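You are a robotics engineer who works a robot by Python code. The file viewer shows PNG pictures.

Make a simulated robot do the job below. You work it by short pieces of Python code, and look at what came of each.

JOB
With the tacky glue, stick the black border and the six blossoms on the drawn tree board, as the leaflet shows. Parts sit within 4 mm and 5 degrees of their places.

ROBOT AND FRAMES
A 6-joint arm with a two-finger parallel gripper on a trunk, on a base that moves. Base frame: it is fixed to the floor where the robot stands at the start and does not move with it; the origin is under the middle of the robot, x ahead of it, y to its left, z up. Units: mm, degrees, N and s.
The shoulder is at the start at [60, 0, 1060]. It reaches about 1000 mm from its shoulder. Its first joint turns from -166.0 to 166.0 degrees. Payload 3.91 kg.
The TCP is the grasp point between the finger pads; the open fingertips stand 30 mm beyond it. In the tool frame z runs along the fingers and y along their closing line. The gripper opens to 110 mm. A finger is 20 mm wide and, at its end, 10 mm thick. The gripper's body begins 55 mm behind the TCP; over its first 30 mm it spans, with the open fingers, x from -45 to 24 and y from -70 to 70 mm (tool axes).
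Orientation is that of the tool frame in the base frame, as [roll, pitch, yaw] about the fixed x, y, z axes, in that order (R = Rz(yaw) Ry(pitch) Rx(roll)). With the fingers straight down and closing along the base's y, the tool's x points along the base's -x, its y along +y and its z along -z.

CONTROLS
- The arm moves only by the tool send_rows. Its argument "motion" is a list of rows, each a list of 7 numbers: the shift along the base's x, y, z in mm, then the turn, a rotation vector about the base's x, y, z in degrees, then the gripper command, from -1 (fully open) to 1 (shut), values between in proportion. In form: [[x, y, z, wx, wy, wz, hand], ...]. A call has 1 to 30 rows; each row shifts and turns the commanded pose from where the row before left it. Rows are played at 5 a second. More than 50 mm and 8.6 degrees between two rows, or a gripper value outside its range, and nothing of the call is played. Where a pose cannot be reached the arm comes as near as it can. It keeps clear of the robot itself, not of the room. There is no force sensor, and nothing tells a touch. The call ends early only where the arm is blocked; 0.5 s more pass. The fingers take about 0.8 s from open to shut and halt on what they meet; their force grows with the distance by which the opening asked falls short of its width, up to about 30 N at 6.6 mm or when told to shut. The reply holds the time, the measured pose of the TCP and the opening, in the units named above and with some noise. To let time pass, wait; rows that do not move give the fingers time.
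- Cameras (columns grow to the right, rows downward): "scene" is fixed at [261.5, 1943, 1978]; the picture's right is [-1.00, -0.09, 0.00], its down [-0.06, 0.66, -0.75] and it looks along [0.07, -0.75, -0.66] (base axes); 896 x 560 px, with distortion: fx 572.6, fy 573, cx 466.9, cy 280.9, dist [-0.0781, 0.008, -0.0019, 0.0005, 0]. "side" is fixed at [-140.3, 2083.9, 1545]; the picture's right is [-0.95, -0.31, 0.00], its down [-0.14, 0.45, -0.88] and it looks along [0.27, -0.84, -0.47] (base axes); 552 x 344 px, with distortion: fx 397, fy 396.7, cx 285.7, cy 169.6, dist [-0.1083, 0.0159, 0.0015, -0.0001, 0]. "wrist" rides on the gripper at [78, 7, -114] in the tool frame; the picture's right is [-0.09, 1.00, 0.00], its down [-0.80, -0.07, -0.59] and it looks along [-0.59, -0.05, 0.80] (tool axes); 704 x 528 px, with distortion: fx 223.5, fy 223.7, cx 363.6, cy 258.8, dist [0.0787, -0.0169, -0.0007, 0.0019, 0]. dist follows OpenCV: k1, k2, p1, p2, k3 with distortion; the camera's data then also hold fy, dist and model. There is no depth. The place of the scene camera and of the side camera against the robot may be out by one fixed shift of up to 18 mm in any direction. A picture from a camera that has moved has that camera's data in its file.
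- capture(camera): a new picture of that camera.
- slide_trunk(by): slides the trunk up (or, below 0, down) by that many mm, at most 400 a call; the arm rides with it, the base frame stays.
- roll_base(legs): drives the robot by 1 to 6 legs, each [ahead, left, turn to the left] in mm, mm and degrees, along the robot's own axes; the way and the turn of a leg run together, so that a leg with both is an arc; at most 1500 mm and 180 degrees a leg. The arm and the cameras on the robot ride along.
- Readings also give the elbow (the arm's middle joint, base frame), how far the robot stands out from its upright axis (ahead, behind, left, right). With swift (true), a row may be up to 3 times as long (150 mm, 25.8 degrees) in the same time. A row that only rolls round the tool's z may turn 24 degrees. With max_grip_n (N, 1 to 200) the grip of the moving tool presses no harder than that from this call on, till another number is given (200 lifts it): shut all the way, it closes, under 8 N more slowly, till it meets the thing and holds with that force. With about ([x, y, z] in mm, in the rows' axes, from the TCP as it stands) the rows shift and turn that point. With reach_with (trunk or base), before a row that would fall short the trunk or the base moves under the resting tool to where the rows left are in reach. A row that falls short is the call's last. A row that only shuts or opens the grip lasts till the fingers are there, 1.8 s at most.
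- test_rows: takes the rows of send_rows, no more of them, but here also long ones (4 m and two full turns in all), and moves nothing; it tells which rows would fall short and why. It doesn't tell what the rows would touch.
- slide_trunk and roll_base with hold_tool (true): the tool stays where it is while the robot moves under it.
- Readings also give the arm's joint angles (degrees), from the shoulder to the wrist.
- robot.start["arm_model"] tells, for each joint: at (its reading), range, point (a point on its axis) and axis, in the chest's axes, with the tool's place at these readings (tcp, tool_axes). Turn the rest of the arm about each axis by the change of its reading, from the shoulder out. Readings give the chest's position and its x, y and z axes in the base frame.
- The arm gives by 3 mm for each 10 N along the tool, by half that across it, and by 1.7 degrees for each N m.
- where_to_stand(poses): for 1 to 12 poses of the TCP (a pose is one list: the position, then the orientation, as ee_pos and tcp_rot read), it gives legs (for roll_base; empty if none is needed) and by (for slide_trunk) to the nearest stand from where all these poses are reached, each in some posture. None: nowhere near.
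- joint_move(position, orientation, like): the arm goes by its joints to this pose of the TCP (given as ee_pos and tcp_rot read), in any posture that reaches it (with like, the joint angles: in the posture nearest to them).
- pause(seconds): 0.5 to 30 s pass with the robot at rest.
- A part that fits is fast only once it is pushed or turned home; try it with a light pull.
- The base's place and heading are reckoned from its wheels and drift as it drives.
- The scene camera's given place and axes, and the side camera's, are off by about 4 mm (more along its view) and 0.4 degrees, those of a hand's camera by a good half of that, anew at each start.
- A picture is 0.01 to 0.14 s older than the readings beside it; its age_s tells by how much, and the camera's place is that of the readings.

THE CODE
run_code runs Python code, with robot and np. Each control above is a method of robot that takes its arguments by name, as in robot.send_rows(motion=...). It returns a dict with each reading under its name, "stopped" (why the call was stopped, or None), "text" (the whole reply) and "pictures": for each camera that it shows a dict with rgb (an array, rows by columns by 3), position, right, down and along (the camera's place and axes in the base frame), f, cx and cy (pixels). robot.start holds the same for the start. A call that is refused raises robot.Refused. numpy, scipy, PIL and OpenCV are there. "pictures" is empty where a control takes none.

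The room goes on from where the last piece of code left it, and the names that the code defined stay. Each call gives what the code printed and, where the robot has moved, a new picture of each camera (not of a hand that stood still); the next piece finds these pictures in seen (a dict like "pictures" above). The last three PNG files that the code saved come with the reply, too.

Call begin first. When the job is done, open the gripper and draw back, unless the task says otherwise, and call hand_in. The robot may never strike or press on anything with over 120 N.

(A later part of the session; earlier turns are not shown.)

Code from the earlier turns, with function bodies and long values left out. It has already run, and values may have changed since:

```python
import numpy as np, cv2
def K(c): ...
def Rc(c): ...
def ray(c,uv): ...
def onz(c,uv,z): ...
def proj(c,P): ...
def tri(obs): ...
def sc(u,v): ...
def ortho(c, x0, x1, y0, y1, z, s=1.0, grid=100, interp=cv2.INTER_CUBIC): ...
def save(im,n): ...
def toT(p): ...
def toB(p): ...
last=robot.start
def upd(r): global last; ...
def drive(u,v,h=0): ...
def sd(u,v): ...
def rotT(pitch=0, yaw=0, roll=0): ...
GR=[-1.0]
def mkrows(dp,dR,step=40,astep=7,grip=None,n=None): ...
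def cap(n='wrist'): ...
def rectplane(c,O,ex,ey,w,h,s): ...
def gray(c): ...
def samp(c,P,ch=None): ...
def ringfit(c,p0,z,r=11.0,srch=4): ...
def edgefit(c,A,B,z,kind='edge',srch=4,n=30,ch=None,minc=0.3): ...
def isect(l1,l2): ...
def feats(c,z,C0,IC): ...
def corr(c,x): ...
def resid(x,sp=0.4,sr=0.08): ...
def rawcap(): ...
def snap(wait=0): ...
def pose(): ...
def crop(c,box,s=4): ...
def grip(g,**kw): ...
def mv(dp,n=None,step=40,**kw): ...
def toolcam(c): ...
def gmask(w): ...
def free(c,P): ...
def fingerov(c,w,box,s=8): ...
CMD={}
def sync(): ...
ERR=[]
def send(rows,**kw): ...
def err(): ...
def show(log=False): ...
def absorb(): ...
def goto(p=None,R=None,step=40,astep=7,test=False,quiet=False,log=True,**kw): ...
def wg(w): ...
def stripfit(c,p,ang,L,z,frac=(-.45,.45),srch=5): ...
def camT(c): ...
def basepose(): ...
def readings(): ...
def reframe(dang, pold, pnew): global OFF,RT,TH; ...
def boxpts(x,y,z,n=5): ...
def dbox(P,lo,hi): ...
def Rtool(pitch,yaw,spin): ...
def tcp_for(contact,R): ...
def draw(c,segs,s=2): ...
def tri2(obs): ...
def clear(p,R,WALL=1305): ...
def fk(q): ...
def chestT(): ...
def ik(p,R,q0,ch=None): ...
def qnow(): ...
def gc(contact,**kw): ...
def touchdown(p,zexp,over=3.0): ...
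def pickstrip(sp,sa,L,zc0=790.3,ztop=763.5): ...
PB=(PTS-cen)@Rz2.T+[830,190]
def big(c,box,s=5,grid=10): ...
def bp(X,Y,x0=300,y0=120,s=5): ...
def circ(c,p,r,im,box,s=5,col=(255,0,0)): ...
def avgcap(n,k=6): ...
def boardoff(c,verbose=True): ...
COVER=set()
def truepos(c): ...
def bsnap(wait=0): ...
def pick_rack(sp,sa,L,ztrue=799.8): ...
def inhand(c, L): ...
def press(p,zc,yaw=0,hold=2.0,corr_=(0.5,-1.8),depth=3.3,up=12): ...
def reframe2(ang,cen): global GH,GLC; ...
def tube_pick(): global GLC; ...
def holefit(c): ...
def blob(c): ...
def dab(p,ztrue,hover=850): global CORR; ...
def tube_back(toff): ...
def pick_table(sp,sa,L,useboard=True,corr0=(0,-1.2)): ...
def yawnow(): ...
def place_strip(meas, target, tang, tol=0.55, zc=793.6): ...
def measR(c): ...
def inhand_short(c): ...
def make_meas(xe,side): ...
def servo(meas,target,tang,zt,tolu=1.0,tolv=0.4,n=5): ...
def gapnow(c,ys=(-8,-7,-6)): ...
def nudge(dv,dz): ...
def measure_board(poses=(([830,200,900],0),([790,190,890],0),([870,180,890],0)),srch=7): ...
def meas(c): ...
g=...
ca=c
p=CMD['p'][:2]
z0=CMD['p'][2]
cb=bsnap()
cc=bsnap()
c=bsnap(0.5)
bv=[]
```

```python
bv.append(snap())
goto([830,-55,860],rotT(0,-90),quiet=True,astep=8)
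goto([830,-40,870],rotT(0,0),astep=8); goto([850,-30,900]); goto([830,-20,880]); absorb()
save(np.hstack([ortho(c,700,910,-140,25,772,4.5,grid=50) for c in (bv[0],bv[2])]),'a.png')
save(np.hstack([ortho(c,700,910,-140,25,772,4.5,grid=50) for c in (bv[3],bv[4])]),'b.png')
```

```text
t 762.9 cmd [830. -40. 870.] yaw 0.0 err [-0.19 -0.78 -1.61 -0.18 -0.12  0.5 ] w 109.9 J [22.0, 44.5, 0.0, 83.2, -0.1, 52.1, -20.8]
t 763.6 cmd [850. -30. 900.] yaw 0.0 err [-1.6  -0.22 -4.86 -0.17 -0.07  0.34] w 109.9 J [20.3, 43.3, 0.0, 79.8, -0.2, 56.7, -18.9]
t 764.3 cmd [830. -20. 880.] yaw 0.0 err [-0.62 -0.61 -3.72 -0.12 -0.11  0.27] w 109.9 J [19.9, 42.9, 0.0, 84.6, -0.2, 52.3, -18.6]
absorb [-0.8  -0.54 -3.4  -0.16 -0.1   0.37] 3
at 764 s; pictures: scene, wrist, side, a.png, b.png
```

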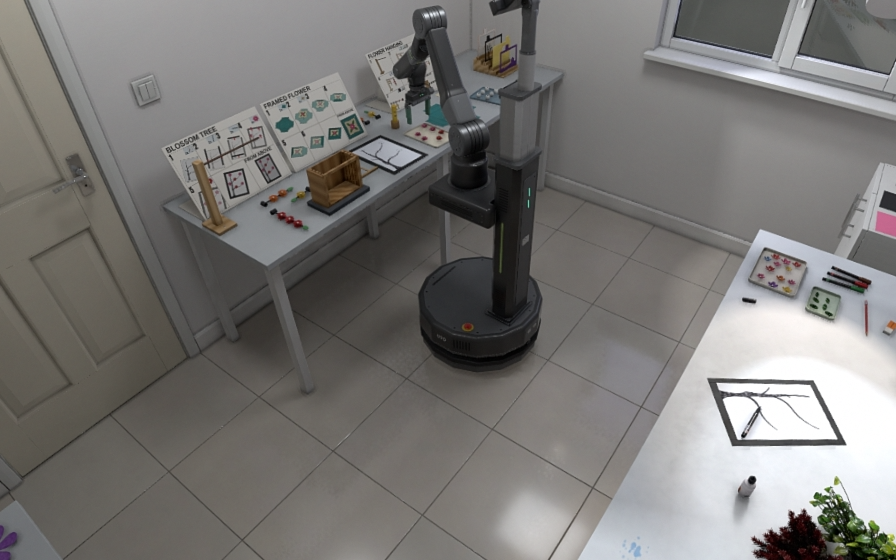

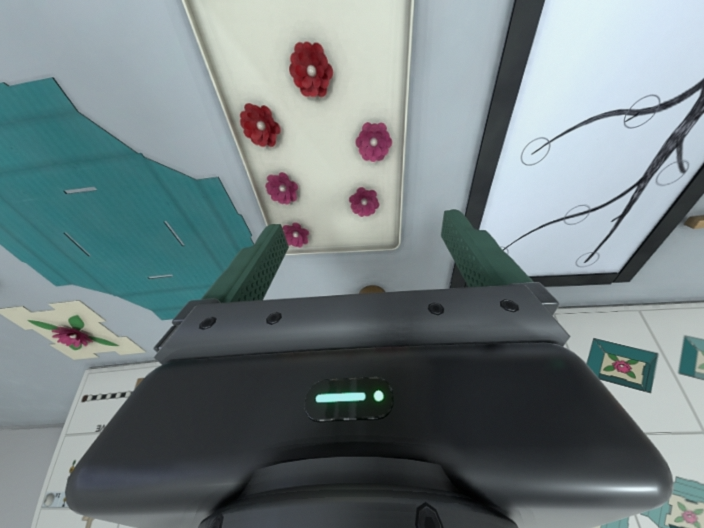

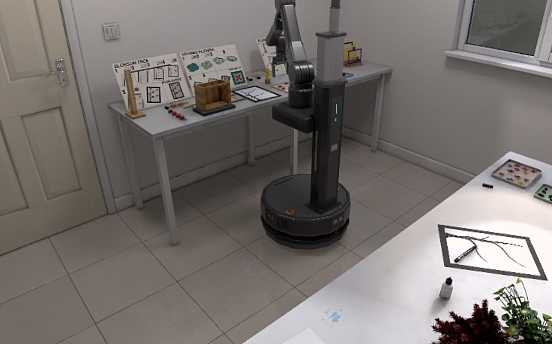

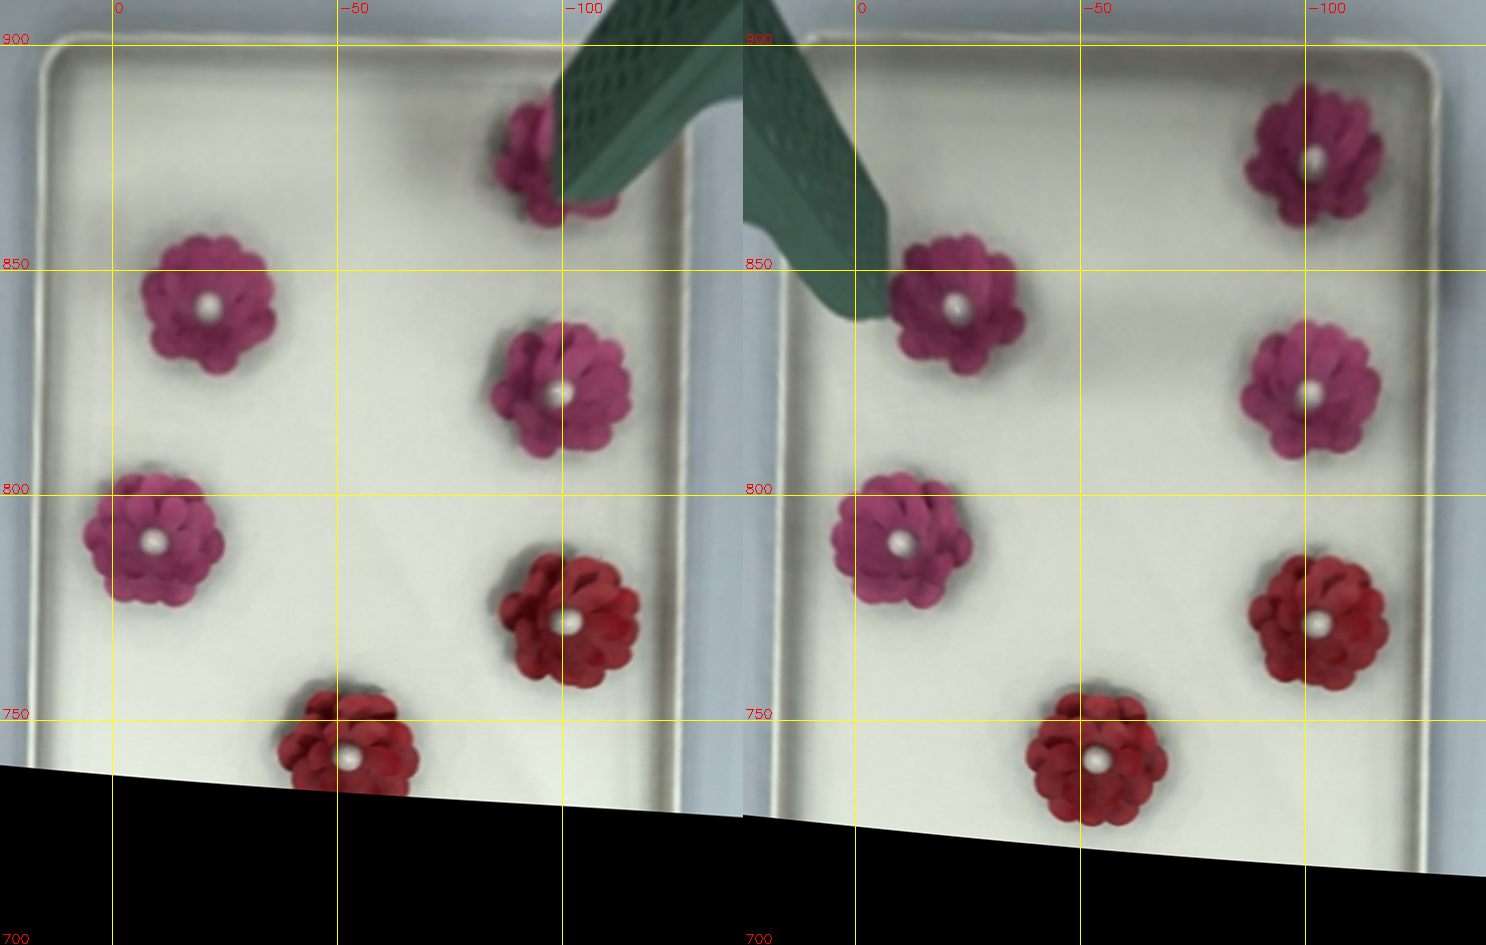

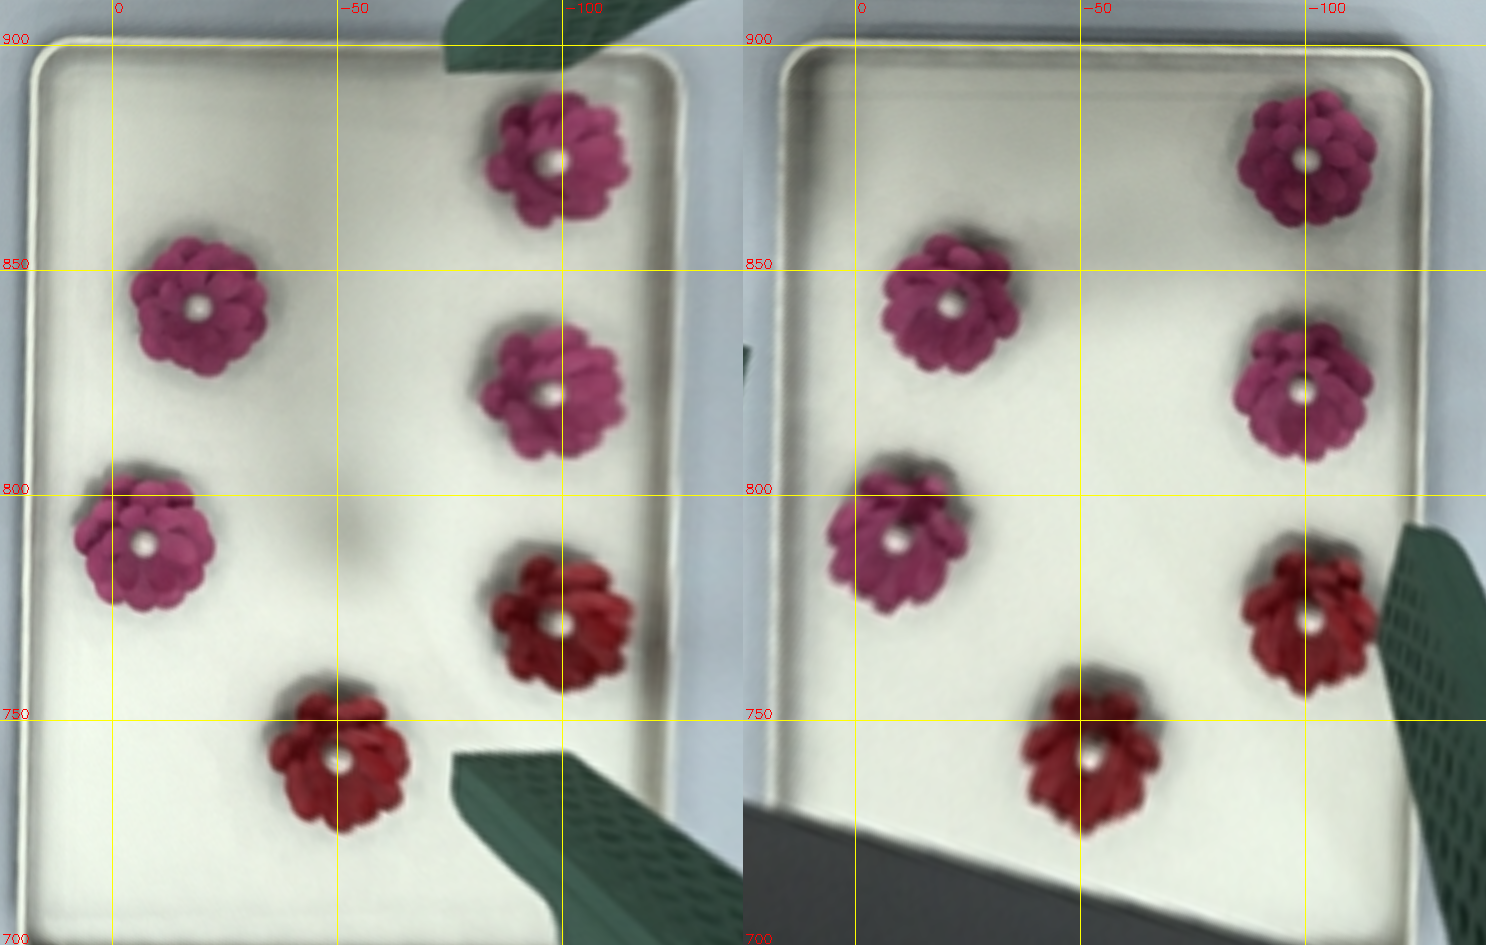

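```python
goto([850,250,960],rotT(0,0),quiet=True)
goto([900,520,1000],rotT(20,3),quiet=True)
goto([975,595,950],rotT(45,3),step=25)
c=snap(0.5)
save(big(c,(300,20,520,290),4),'a.png')
```

```text
t 771.2 cmd [975. 595. 950.] yaw 3.0 err [ 0.41  1.23  3.69  0.17  0.07 -0.16] w 109.9 J [-41.0, 51.2, 0.0, 73.7, -59.2, 31.5, 85.6]
at 772 s; pictures: scene, wrist, side, a.png
```

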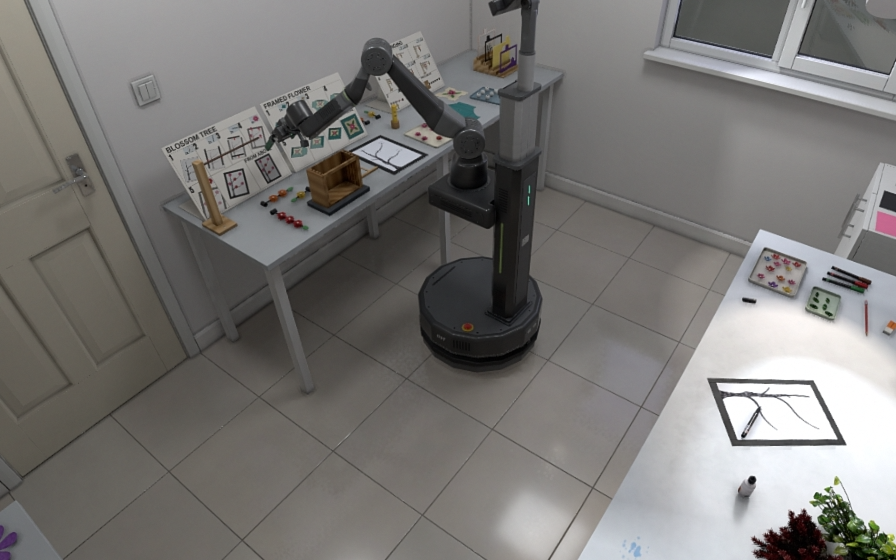

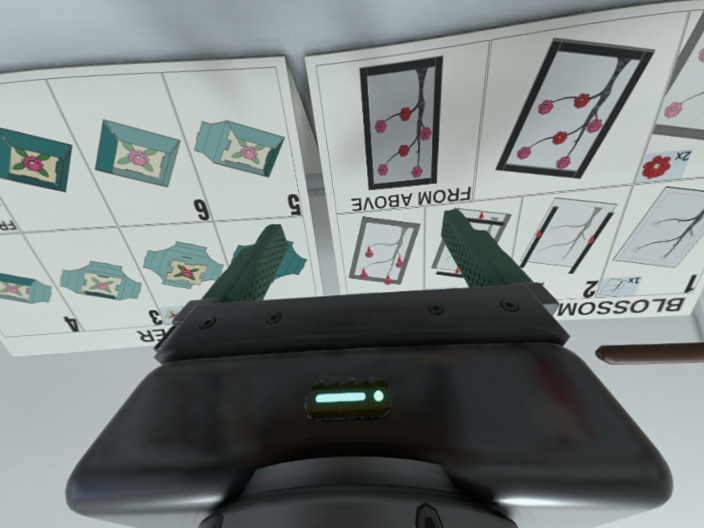

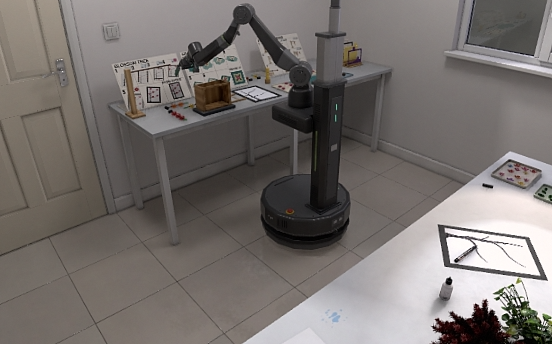

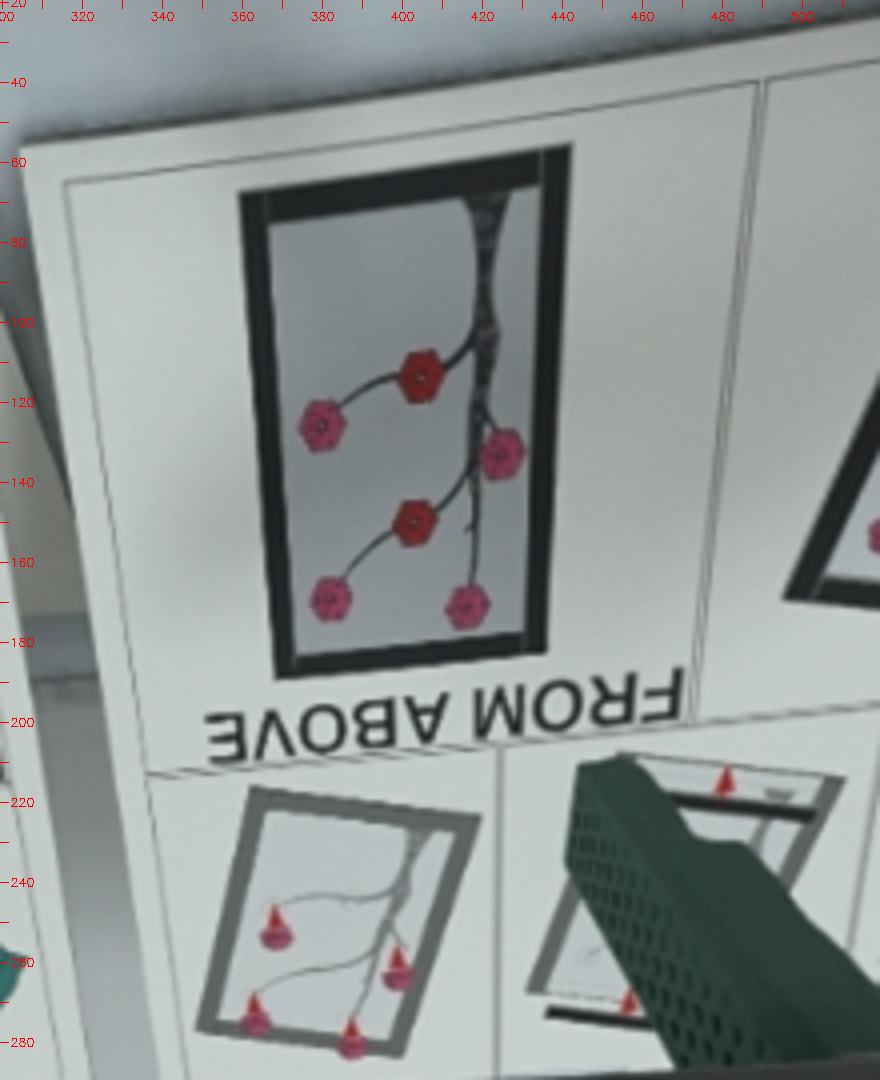

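```python
def avgsnap(k=6):
    c=snap(); c['rgb']=np.clip(np.mean([c['rgb']]+[rawcap()['rgb'] for i in range(k-1)],0)+.5,0,255).astype(np.uint8); return c
lv=[avgsnap()]
goto([1003,603,925],step=12); upd(robot.pause(seconds=0.5)); lv.append(avgsnap())
goto([1000,596,922],quiet=True); upd(robot.pause(seconds=0.5)); lv.append(avgsnap())
goto([975,590,960],quiet=True,step=20)
goto([900,500,1000],rotT(20,3),quiet=True); goto([850,250,960],rotT(0,0),quiet=True)
def panel(c):
    g=c['rgb'].max(2); m=(g<75).astype(np.uint8); m[215:]=0
    n,lab,st,ce=cv2.connectedComponentsWithStats(m); k=max([i for i in range(1,n) if 330<ce[i][0]<440 and 60<ce[i][1]<190],key=lambda i:st[i][4])
    pts=np.argwhere(lab==k)[:,::-1].astype(float)
    und=lambda p: cv2.undistortPoints(np.array(p,float).reshape(-1,1,2),K(c),np.array(c['dist']),None,K(c)).reshape(-1,2)
    hull=cv2.convexHull(und(pts).astype(np.float32)); q=cv2.approxPolyDP(hull,4,True).reshape(-1,2)
    ctr=q.mean(0); o=[q[np.argmax((q-ctr)@np.array(d))] for d in ((1,1),(-1,1),(-1,-1),(1,-1))]   # TL,TR,BR,BL of the board
    o=np.array([p+0.55*np.sign(p-ctr) for p in o],np.float32)
    B=np.array([[978.5,295],[978.5,85],[681.5,85],[681.5,295]],np.float32)
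    H=cv2.getPerspectiveTransform(B,o); s=2.5
    U,V=np.meshgrid(np.arange(995,665,-1/s),np.arange(310,70,-1/s),indexing='ij')
    p=cv2.perspectiveTransform(np.c_[U.ravel(),V.ravel()].reshape(-1,1,2).astype(np.float32),H).reshape(-1,2)
    x=np.c_[(p[:,0]-c['cx'])/c['f'],(p[:,1]-c['cy'])/c['fy'],np.ones(len(p))]
    uv=cv2.projectPoints(x.astype(float),np.zeros(3),np.zeros(3),K(c),np.array(c['dist']))[0].reshape(*U.shape,2).astype(np.float32)
    return cv2.remap(c['rgb'],uv[...,0],uv[...,1],cv2.INTER_CUBIC),U,V
ims=[]
for c in lv:
    im,U,V=panel(c); f=im.astype(float); red=np.clip((f[...,0]-f[...,1]-10)/50,0,1); out=[]
    for i in range(6):
        m=np.hypot(U-PB[i,0],V-PB[i,1])<21; w=red*m; w2=np.where(np.hypot(U-PB[i,0],V-PB[i,1])<9,1,w)
        cu,cv_=(w2*U).sum()/w2.sum(),(w2*V).sum()/w2.sum(); z=(U-cu)+1j*(V-cv_); h=(w*(np.abs(z)>9)*np.exp(6j*np.angle(z))).sum()
        out.append((round(cu-PB[i,0],1),round(cv_-PB[i,1],1),round(np.degrees(np.angle(h))/6%60,1)))
        cv2.circle(im,(int((310-PB[i,1])*2.5),int((995-PB[i,0])*2.5)),2,(0,255,0),-1)
    print([tuple(map(float,x)) for x in out]); ims.append(im)
save(np.hstack(ims),'a.png')
```

```text
t 772.8 cmd [1003.  603.  925.] yaw 3.0 err [ 0.41 -0.21  2.33  0.27  0.06 -0.16] w 109.9 J [-39.7, 56.1, 0.0, 68.5, -58.6, 30.7, 84.2]
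[(1.1, 1.2, 32.2), (1.9, -0.6, 32.4), (0.9, 0.8, 30.4), (-0.3, 1.2, 28.5), (-0.0, -0.7, 30.8), (-0.7, 0.8, 31.4)]
[(1.5, -0.2, 29.3), (1.1, -1.7, 28.8), (1.0, -0.7, 31.0), (0.8, 0.1, 29.0), (0.3, -1.8, 29.7), (0.0, -0.5, 31.3)]
[(1.8, -0.8, 30.5), (1.2, -1.4, 29.3), (1.2, -0.8, 30.8), (1.2, -0.5, 28.7), (0.6, -1.4, 29.7), (0.4, -0.5, 30.6)]
at 779 s; pictures: scene, wrist, side, a.png
```

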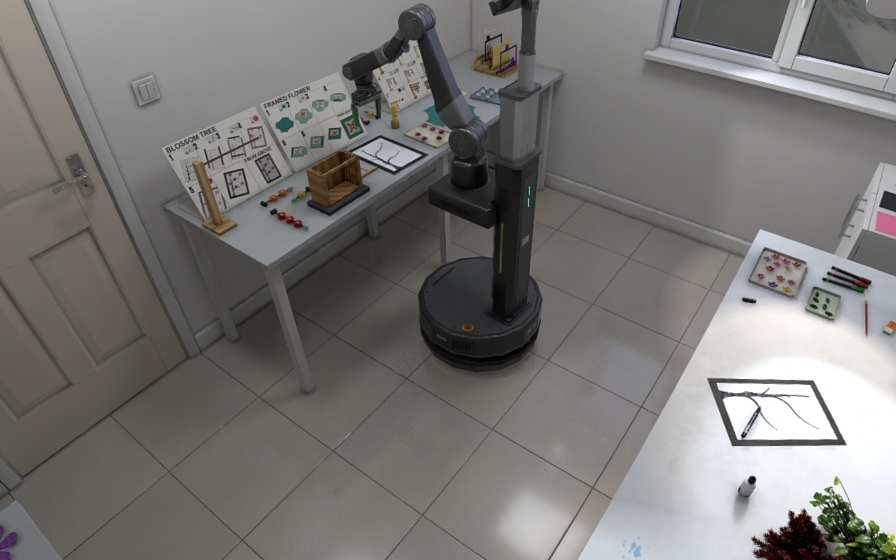

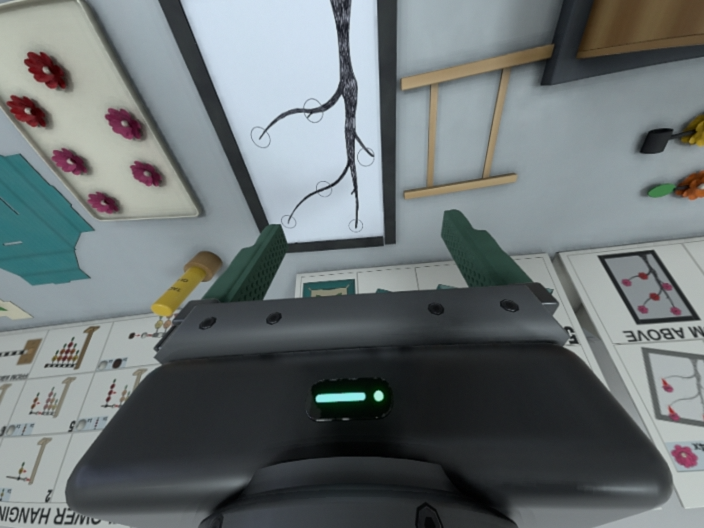

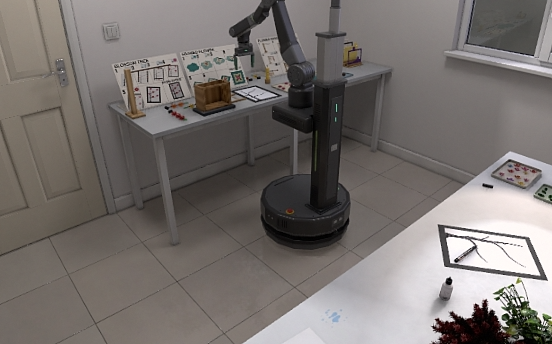

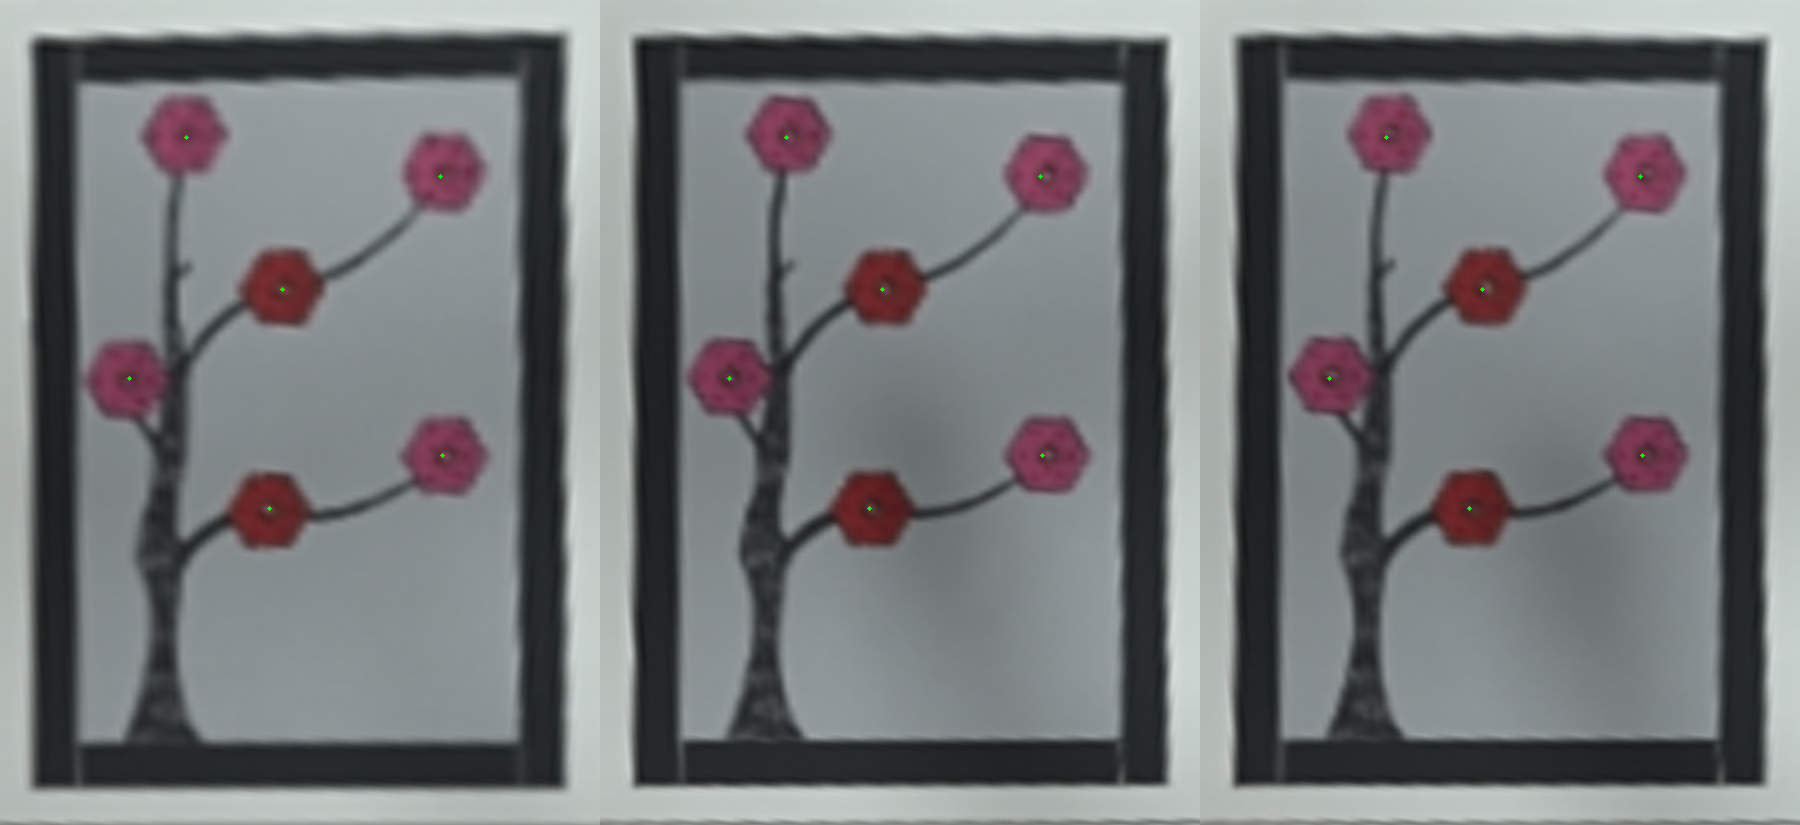

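```python
BL=np.array([[841.8,-21],[789.5,-9],[822.7,-99.5],[874.3,-99.5],[741.2,-52],[771.4,-101]])
def pearl(c,p0,z=772,r=7):
    s=8; im=ortho(c,p0[0]-r,p0[0]+r,p0[1]-r,p0[1]+r,z,s,grid=0).astype(float)
    g=im[...,1]; U,V=np.meshgrid(np.arange(p0[0]+r,p0[0]-r,-1/s),np.arange(p0[1]+r,p0[1]-r,-1/s),indexing='ij')
    U=U[:g.shape[0],:g.shape[1]];V=V[:g.shape[0],:g.shape[1]]
    q=g/(im[...,0]+5); w=np.clip((q-0.55)/0.25,0,1)*(np.hypot(U-p0[0],V-p0[1])<r)*(g>50)
    n,lab,st,ce=cv2.connectedComponentsWithStats((w>0.3).astype(np.uint8))
    if n<2: return None
    k=1+np.argmax(st[1:,4]); w=w*(lab==k)
    return np.array([(w*U).sum(),(w*V).sum()])/w.sum()
def outline(c,p,z=772):
    a=np.radians(np.arange(0,360,2)); rr=np.arange(9,19,0.1); f=c['rgb'].astype(float); red=np.clip(((f[...,0]-f[...,1])/(f[...,0]+f[...,1]+10)-0.04)/0.2,0,1)
    A,Rr=np.meshgrid(a,rr,indexing='ij'); v=samp(c,np.c_[(p[0]+Rr*np.cos(A)).ravel(),(p[1]+Rr*np.sin(A)).ravel(),np.full(A.size,z)],red).reshape(A.shape)
    r=9+np.nansum(v,1)*0.1
    h=[(r*np.exp(1j*k*a)).mean()*2 for k in (1,5,6,7,12)]
    return r,h
grip(wg(20),max_grip_n=20); ERR.clear()
nv=[];ims=[]
for b in BL:
    goto([b[0]+76,b[1]-7,836],rotT(0,0),quiet=True); c=snap(0.5); ERR.append(err()); nv.append(c)
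    p=pearl(c,b); r,h=outline(c,p)
    print(p,'r %.1f'%r.mean(),'h1 %.2f h5 %.2f h6 %.2f h7 %.2f h12 %.2f'%tuple(np.abs(h)),'ph6 %.1f ph12 %.1f'%(np.degrees(np.angle(h[2]))/6%60,np.degrees(np.angle(h[4]))/12%30))
    ims.append(ortho(c,p[0]-20,p[0]+20,p[1]-20,p[1]+20,772,12,grid=0)[:480,:480])
save(np.vstack([np.hstack(ims[:3]),np.hstack(ims[3:])]),'a.png'); print(np.mean(ERR,0))
```

```text
width 19.7
[841.93 -20.56] r 14.9 h1 0.36 h5 0.10 h6 0.68 h7 0.01 h12 0.35 ph6 11.3 ph12 11.2
[788.13  -7.59] r 14.9 h1 0.37 h5 0.07 h6 0.70 h7 0.01 h12 0.36 ph6 24.6 ph12 24.7
[822.53 -98.66] r 14.9 h1 0.36 h5 0.08 h6 0.71 h7 0.03 h12 0.35 ph6 38.2 ph12 8.3
[874.12 -99.15] r 14.9 h1 0.41 h5 0.09 h6 0.68 h7 0.02 h12 0.34 ph6 42.0 ph12 12.0
[740.77 -50.12] r 14.9 h1 0.30 h5 0.05 h6 0.70 h7 0.01 h12 0.37 ph6 25.6 ph12 25.6
[ 770.13 -101.39] r 14.9 h1 0.36 h5 0.08 h6 0.71 h7 0.04 h12 0.36 ph6 20.1 ph12 20.0
[-0.2   0.97  1.46  0.17  0.15 -0.17]
at 793 s; pictures: scene, wrist, side, a.png
```

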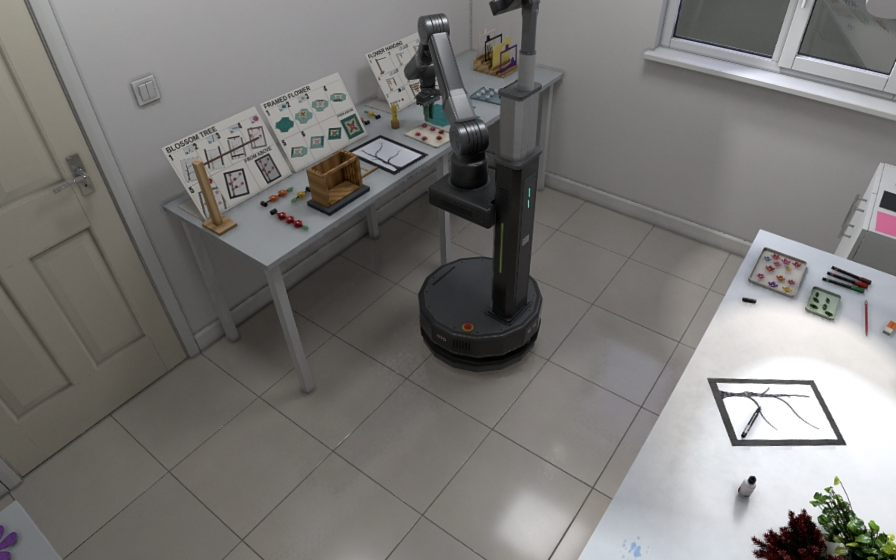

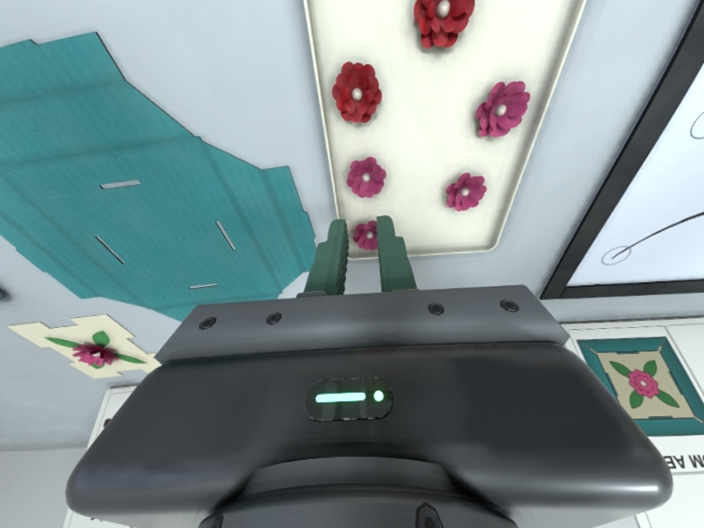

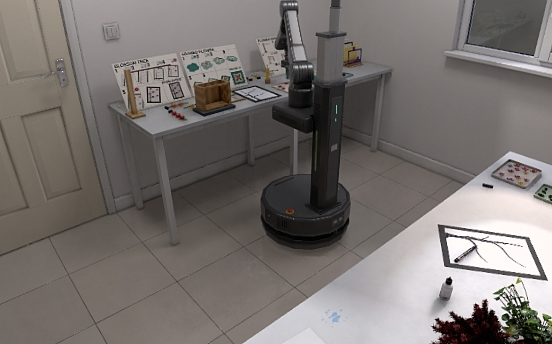

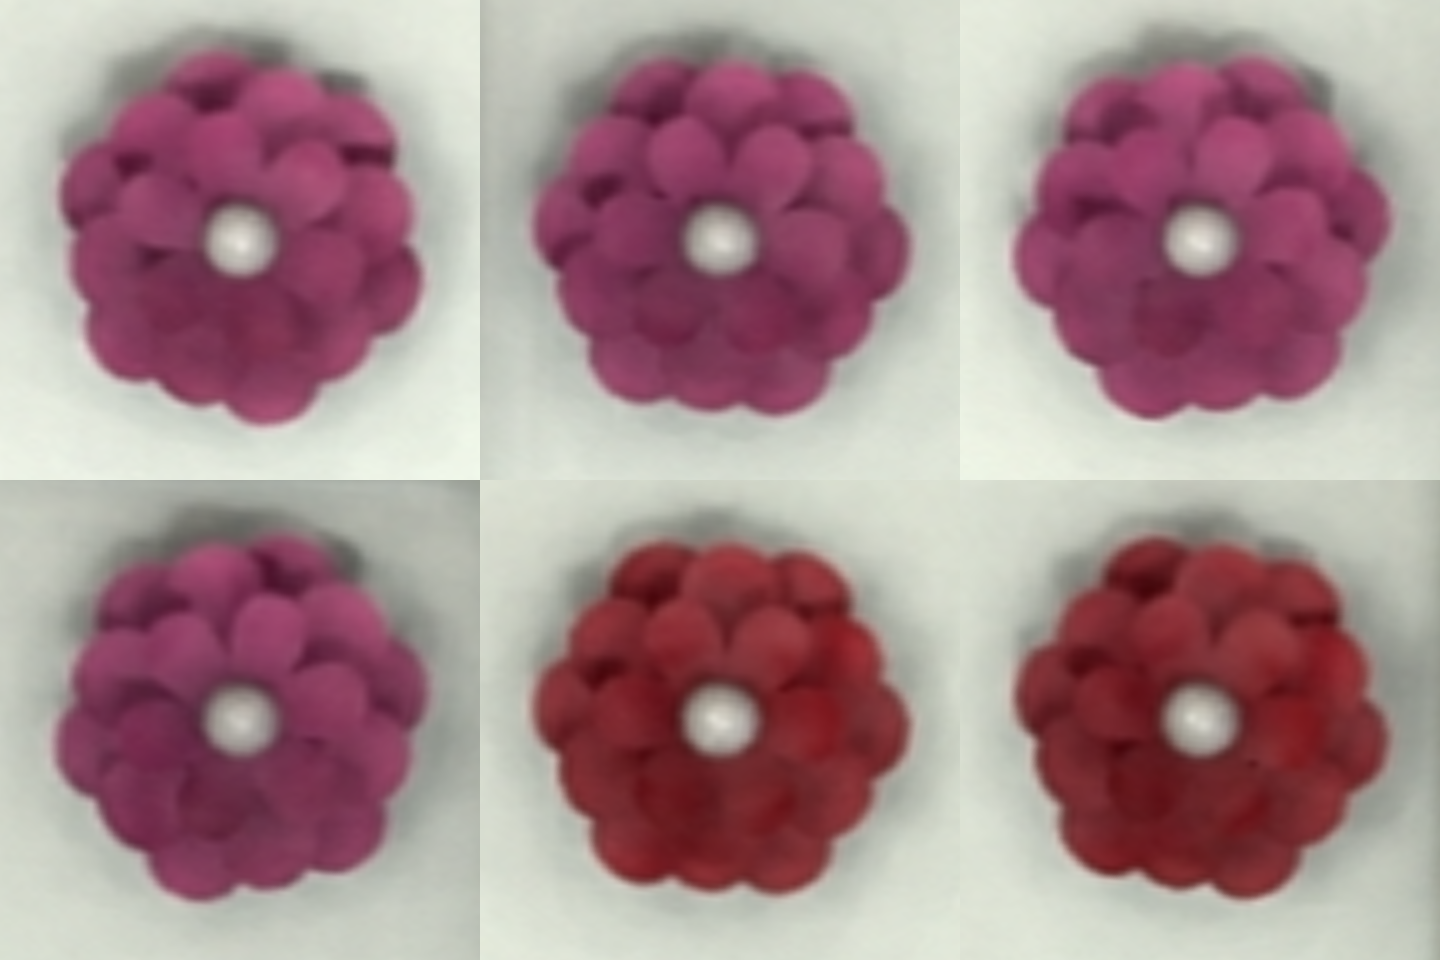

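```python
BP=np.array([[841.9,-20.6],[788.1,-7.6],[822.5,-98.7],[874.1,-99.2],[740.8,-50.1],[770.1,-101.4]]); PH=[11.3,24.6,38.2,42.0,25.6,20.1]
absorb()
grip(1,max_grip_n=20)
goto([800,-55,815],rotT(0,0)); goto([800,-55,802]); zc=touchdown([800,-55],792.5)
goto([800,-55,830],quiet=True)
ZTR=zc
grip(wg(39))
goto([*BP[0],835],rotT(0,-108.7),astep=8); goto([*BP[0],815])
c=snap(0.5); pp=pearl(c,BP[0]); print(pp,c['tp'])
p=CMD['p'][:2]+pp-c['tp'][:2]
goto([*p,ZTR+3],step=8)
b0=snap(0.5)
grip(1,max_grip_n=5); b1=snap(0.5)
goto([*p,ZTR+25],step=8); b2=snap(0.5)
save(np.hstack([big(q,(310,180,410,280),5) for q in (b0,b1,b2)]),'a.png')
```

```text
absorb [-0.2   0.97  1.46  0.17  0.15 -0.17] 6
width 0.1
t 795.4 cmd [800. -55. 815.] yaw 0.0 err [-0.65  0.59  0.69  0.08  0.09 -0.16] w 0.1 J [24.8, 48.4, 0.0, 87.7, 0.1, 44.0, -23.1]
t 796.0 cmd [800. -55. 802.] yaw 0.0 err [-0.75 -1.38  1.51  0.18  0.14 -0.16] w 0.1 J [24.9, 49.7, 0.0, 87.8, 0.2, 42.6, -23.3]
contact 793.7045898084621 err 4.20458980846206
width 38.6
t 802.9 cmd [841.9 -20.6 835. ] yaw -108.7 err [ 1.66  0.89  1.56 -0.08  0.37  0.09] w 38.6 J [19.3, 48.1, 0.0, 83.0, -0.3, 49.0, 91.1]
t 803.5 cmd [841.9 -20.6 815. ] yaw -108.7 err [ 0.68  0.13  1.66 -0.17  0.3   0.27] w 38.6 J [19.5, 50.1, 0.0, 83.5, -0.3, 46.5, 90.8]
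[842.3  -18.32] [842.81 -20.21 816.08]
t 804.8 cmd [841.39 -18.71 796.7 ] yaw -108.7 err [ 0.85 -0.59  0.75 -0.14  0.34  0.25] w 38.6 J [19.3, 52.0, 0.0, 83.7, -0.3, 44.4, 91.0]
width 29.0
t 808.8 cmd [841.39 -18.71 818.7 ] yaw -108.7 err [ 2.95 -1.29  1.98 -0.26  0.45  0.3 ] w 28.9 J [19.4, 49.7, 0.0, 83.3, -0.4, 47.2, 91.0]
at 809 s; pictures: scene, wrist, side, a.png
```

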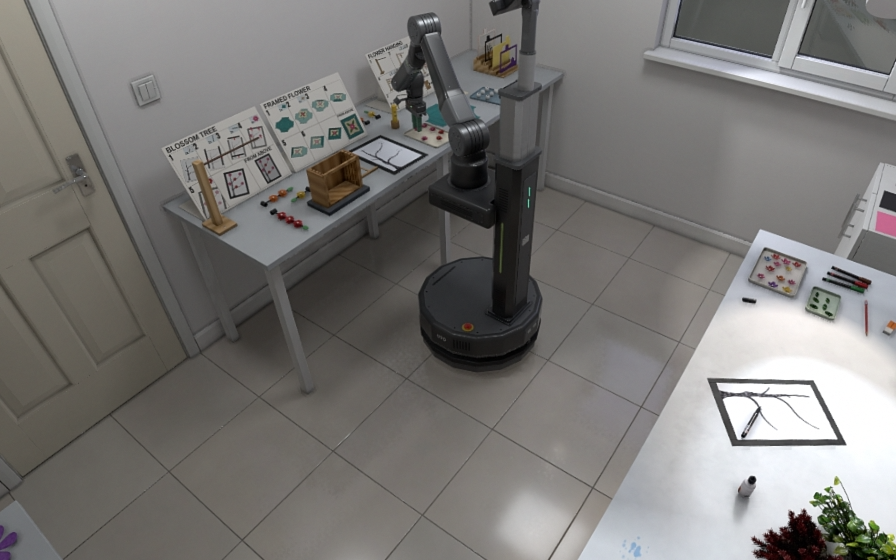

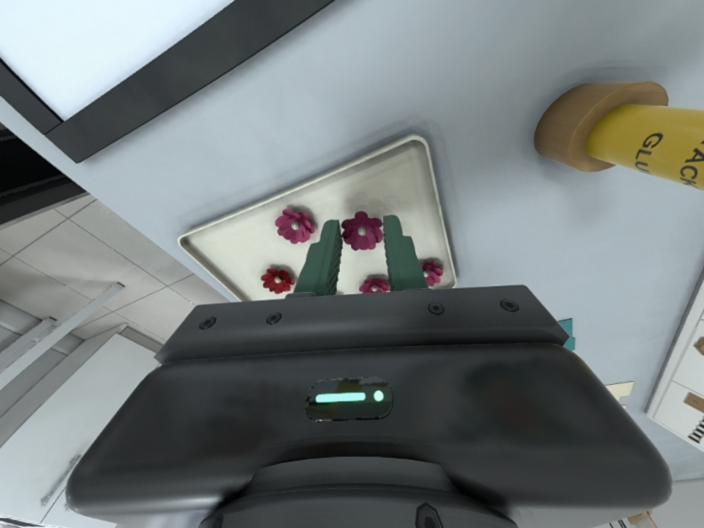

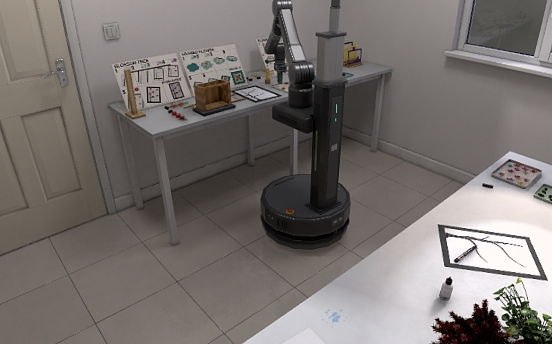

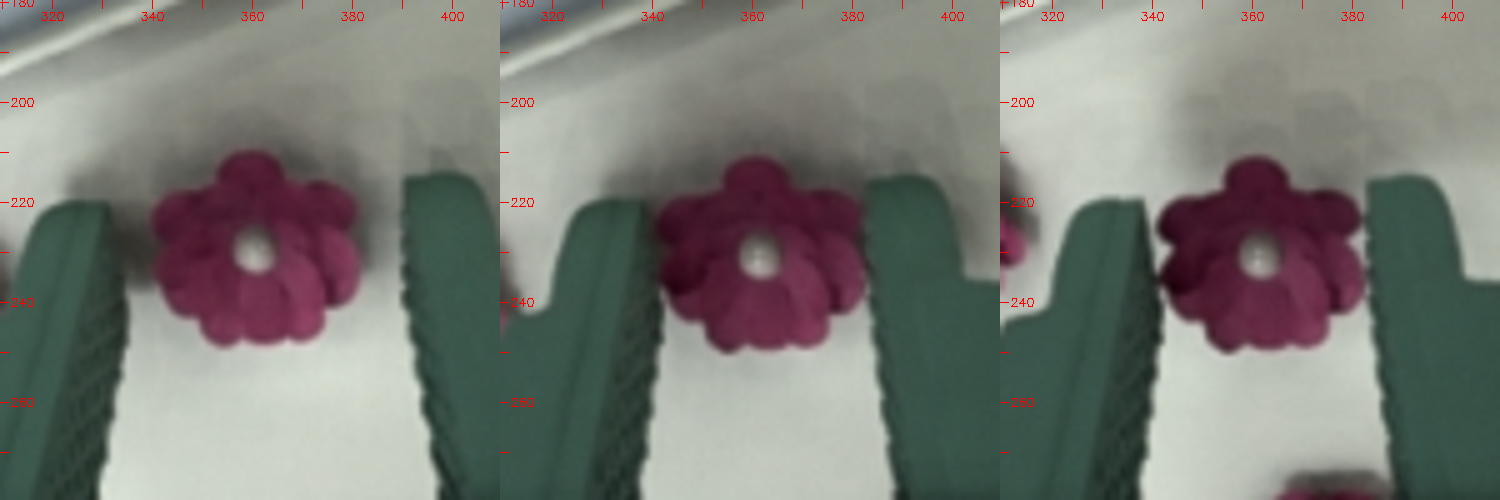

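```python
def pearl_tool(c,zt=25.4):
    tc=toolcam(c); return pearl(tc,[0,0],z=zt,r=9)
print([pearl_tool(q) for q in (b0,b1,b2)],b0['tp'],b1['tp'])
goto([*p,ZTR+8],step=8); goto([*p,ZTR+2.4],step=3); goto([*p,ZTR+1.2]); b3=snap(); print(pearl_tool(b3))
goto([*p,ZTR+2.4],quiet=True)
grip(wg(38),max_grip_n=12); goto([*p,825],step=12,quiet=True)
goto([BP[0][0]+76,BP[0][1]-7,836],rotT(0,0),quiet=True,astep=8); c=snap(0.5)
pp=pearl(c,BP[0]); r,h=outline(c,pp); print(pp,'ph6 %.1f'%(np.degrees(np.angle(h[2]))/6%60)); BP[0]=pp; PH[0]=np.degrees(np.angle(h[2]))/6%60
GR[0]=-1
goto([870,60,900],quiet=True)
TS=3.0; TB=(704,957,107,273); tm=[]
for q in ([815,190,900],[800,185,920],[830,195,890]):
    goto(q,quiet=True); c=bsnap(0.5); print(c['d']); g=ortho(c,*TB,765,TS,grid=0).astype(np.float32).mean(2)
    tm.append(g)
def hp(g):
    bg=cv2.GaussianBlur(cv2.dilate(g,np.ones((61,61),np.uint8)),(0,0),10); return np.clip(1-g/bg-0.12,0,1)
TM=np.median([hp(g) for g in tm],0).astype(np.float32)
save(np.hstack([(255-255*hp(g)).astype(np.uint8) for g in tm]+[(255-255*TM).astype(np.uint8)]),'a.png')
```

```text
[array([ 1.25, -0.18]), array([0.25, 0.47]), array([0.2 , 0.45])] [841.76 -19.2  797.96] [841.89 -19.03 797.95]
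t 810.3 cmd [841.39 -18.71 801.7 ] yaw -108.7 err [ 1.91 -0.03  1.98 -0.23  0.42  0.27] w 28.9 J [19.2, 51.5, 0.0, 83.6, -0.4, 45.1, 91.2]
t 811.3 cmd [841.39 -18.71 796.1 ] yaw -108.7 err [ 1.    0.1   2.16 -0.25  0.43  0.32] w 28.9 J [19.2, 52.0, 0.0, 83.8, -0.5, 44.4, 91.2]
t 811.7 cmd [841.39 -18.71 794.9 ] yaw -108.7 err [ 1.19  0.3   3.35 -0.25  0.43  0.33] w 28.9 J [19.2, 52.0, 0.0, 83.8, -0.4, 44.4, 91.2]
[0.23 0.47]
width 38.3
[841.79 -20.07] ph6 11.2
[-0.28  1.91]
[-1.5   0.47]
[-1.29  0.94]
at 824 s; pictures: scene, wrist, side, a.png
```

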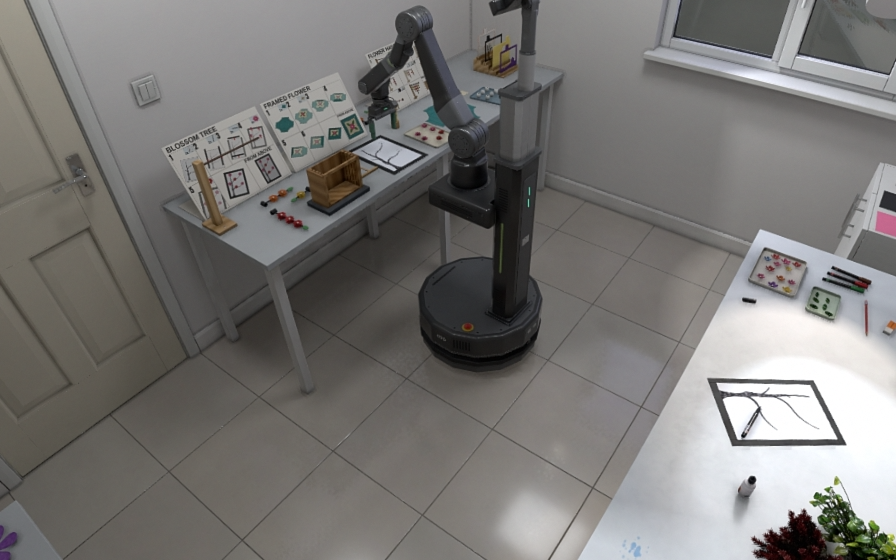

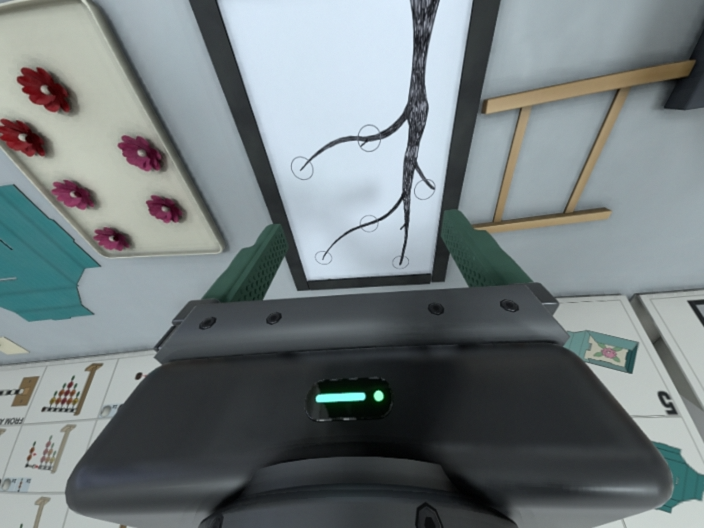

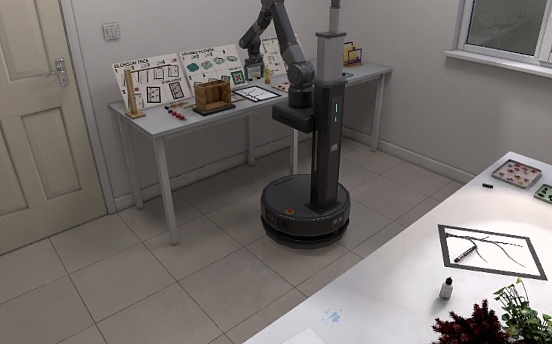

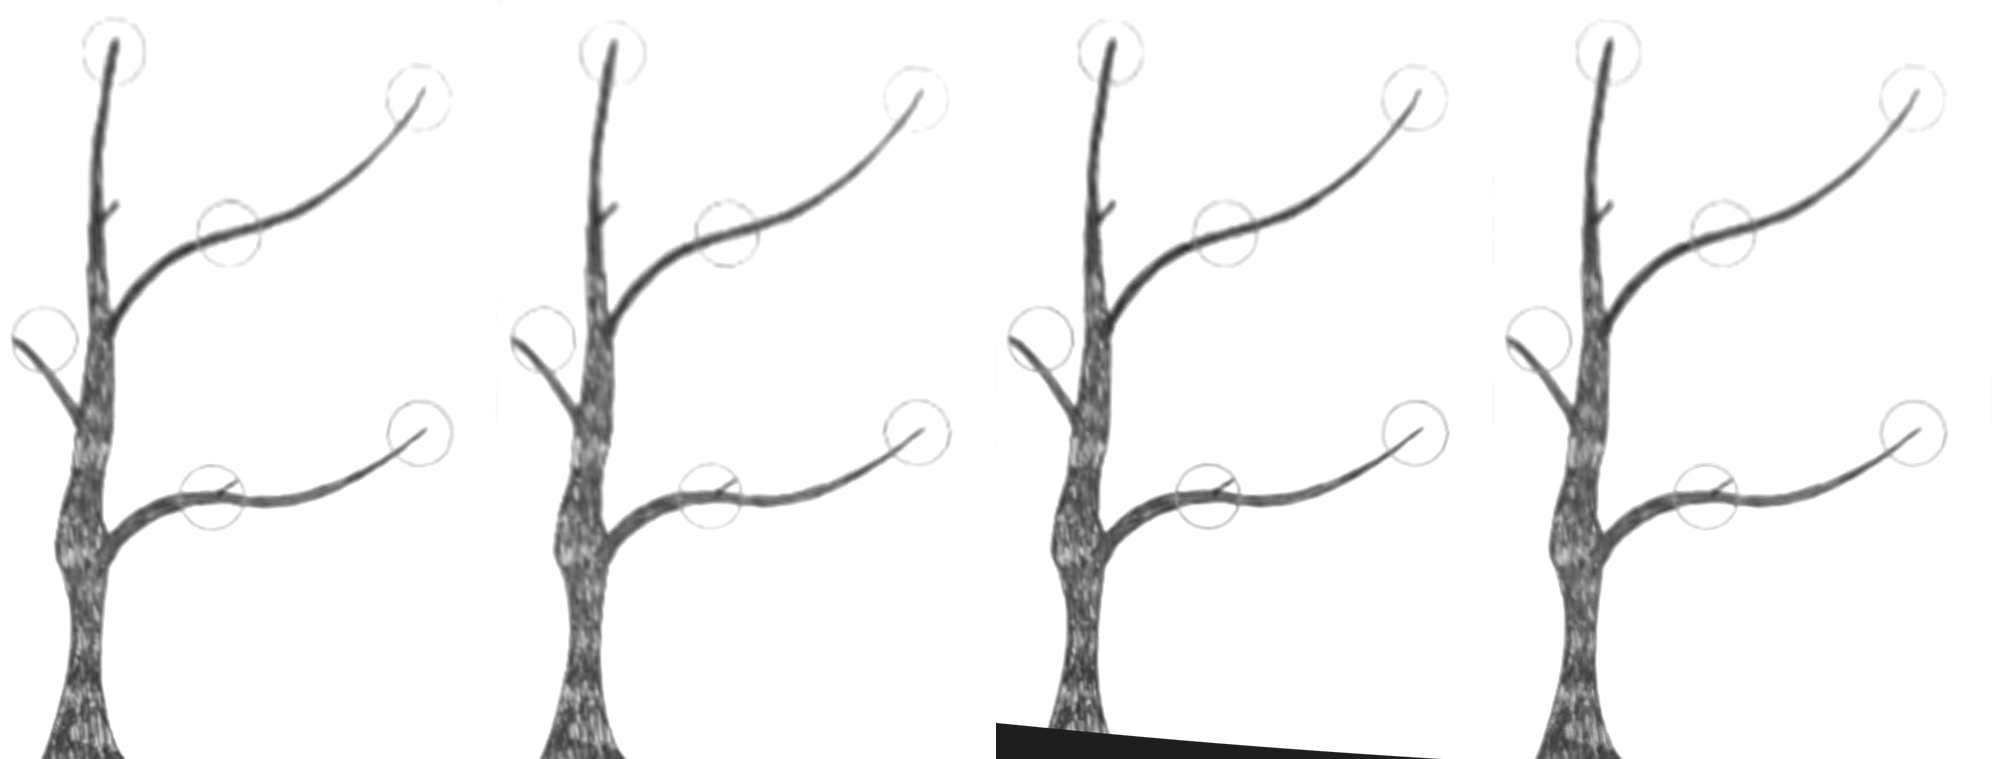

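```python
import inspect
print(CMD['p'],yawnow(),err(),COVER,PB,BP,PH)
```

```text
[830. 195. 890.] -1.8252701722694715e-14 [ 1.69 -0.73  0.49 -0.16  0.02  0.15] set() [[939.85 235.23]
 [924.49 133.69]
 [879.18 196.82]
 [843.57 258.19]
 [812.79 133.09]
 [791.41 202.34]
 [961.44 277.77]
 [960.72 102.42]
 [698.56 102.23]
 [699.   277.5 ]] [[ 841.79  -20.07]
 [ 788.1    -7.6 ]
 [ 822.5   -98.7 ]
 [ 874.1   -99.2 ]
 [ 740.8   -50.1 ]
 [ 770.1  -101.4 ]] [np.float64(11.218957160902285), 24.6, 38.2, 42.0, 25.6, 20.1]
at 824 s; pictures: none, as the robot has not moved
```

```python
c=bsnap(); print(c['d'],c['tp'])
save(c['rgb'],'a.png')
save(ortho(c,660,1020,60,320,765,3),'b.png')
```

```text
[-1.29  0.96] [832.84 192.74 890.57]
at 824 s; pictures: a.png, b.png
```

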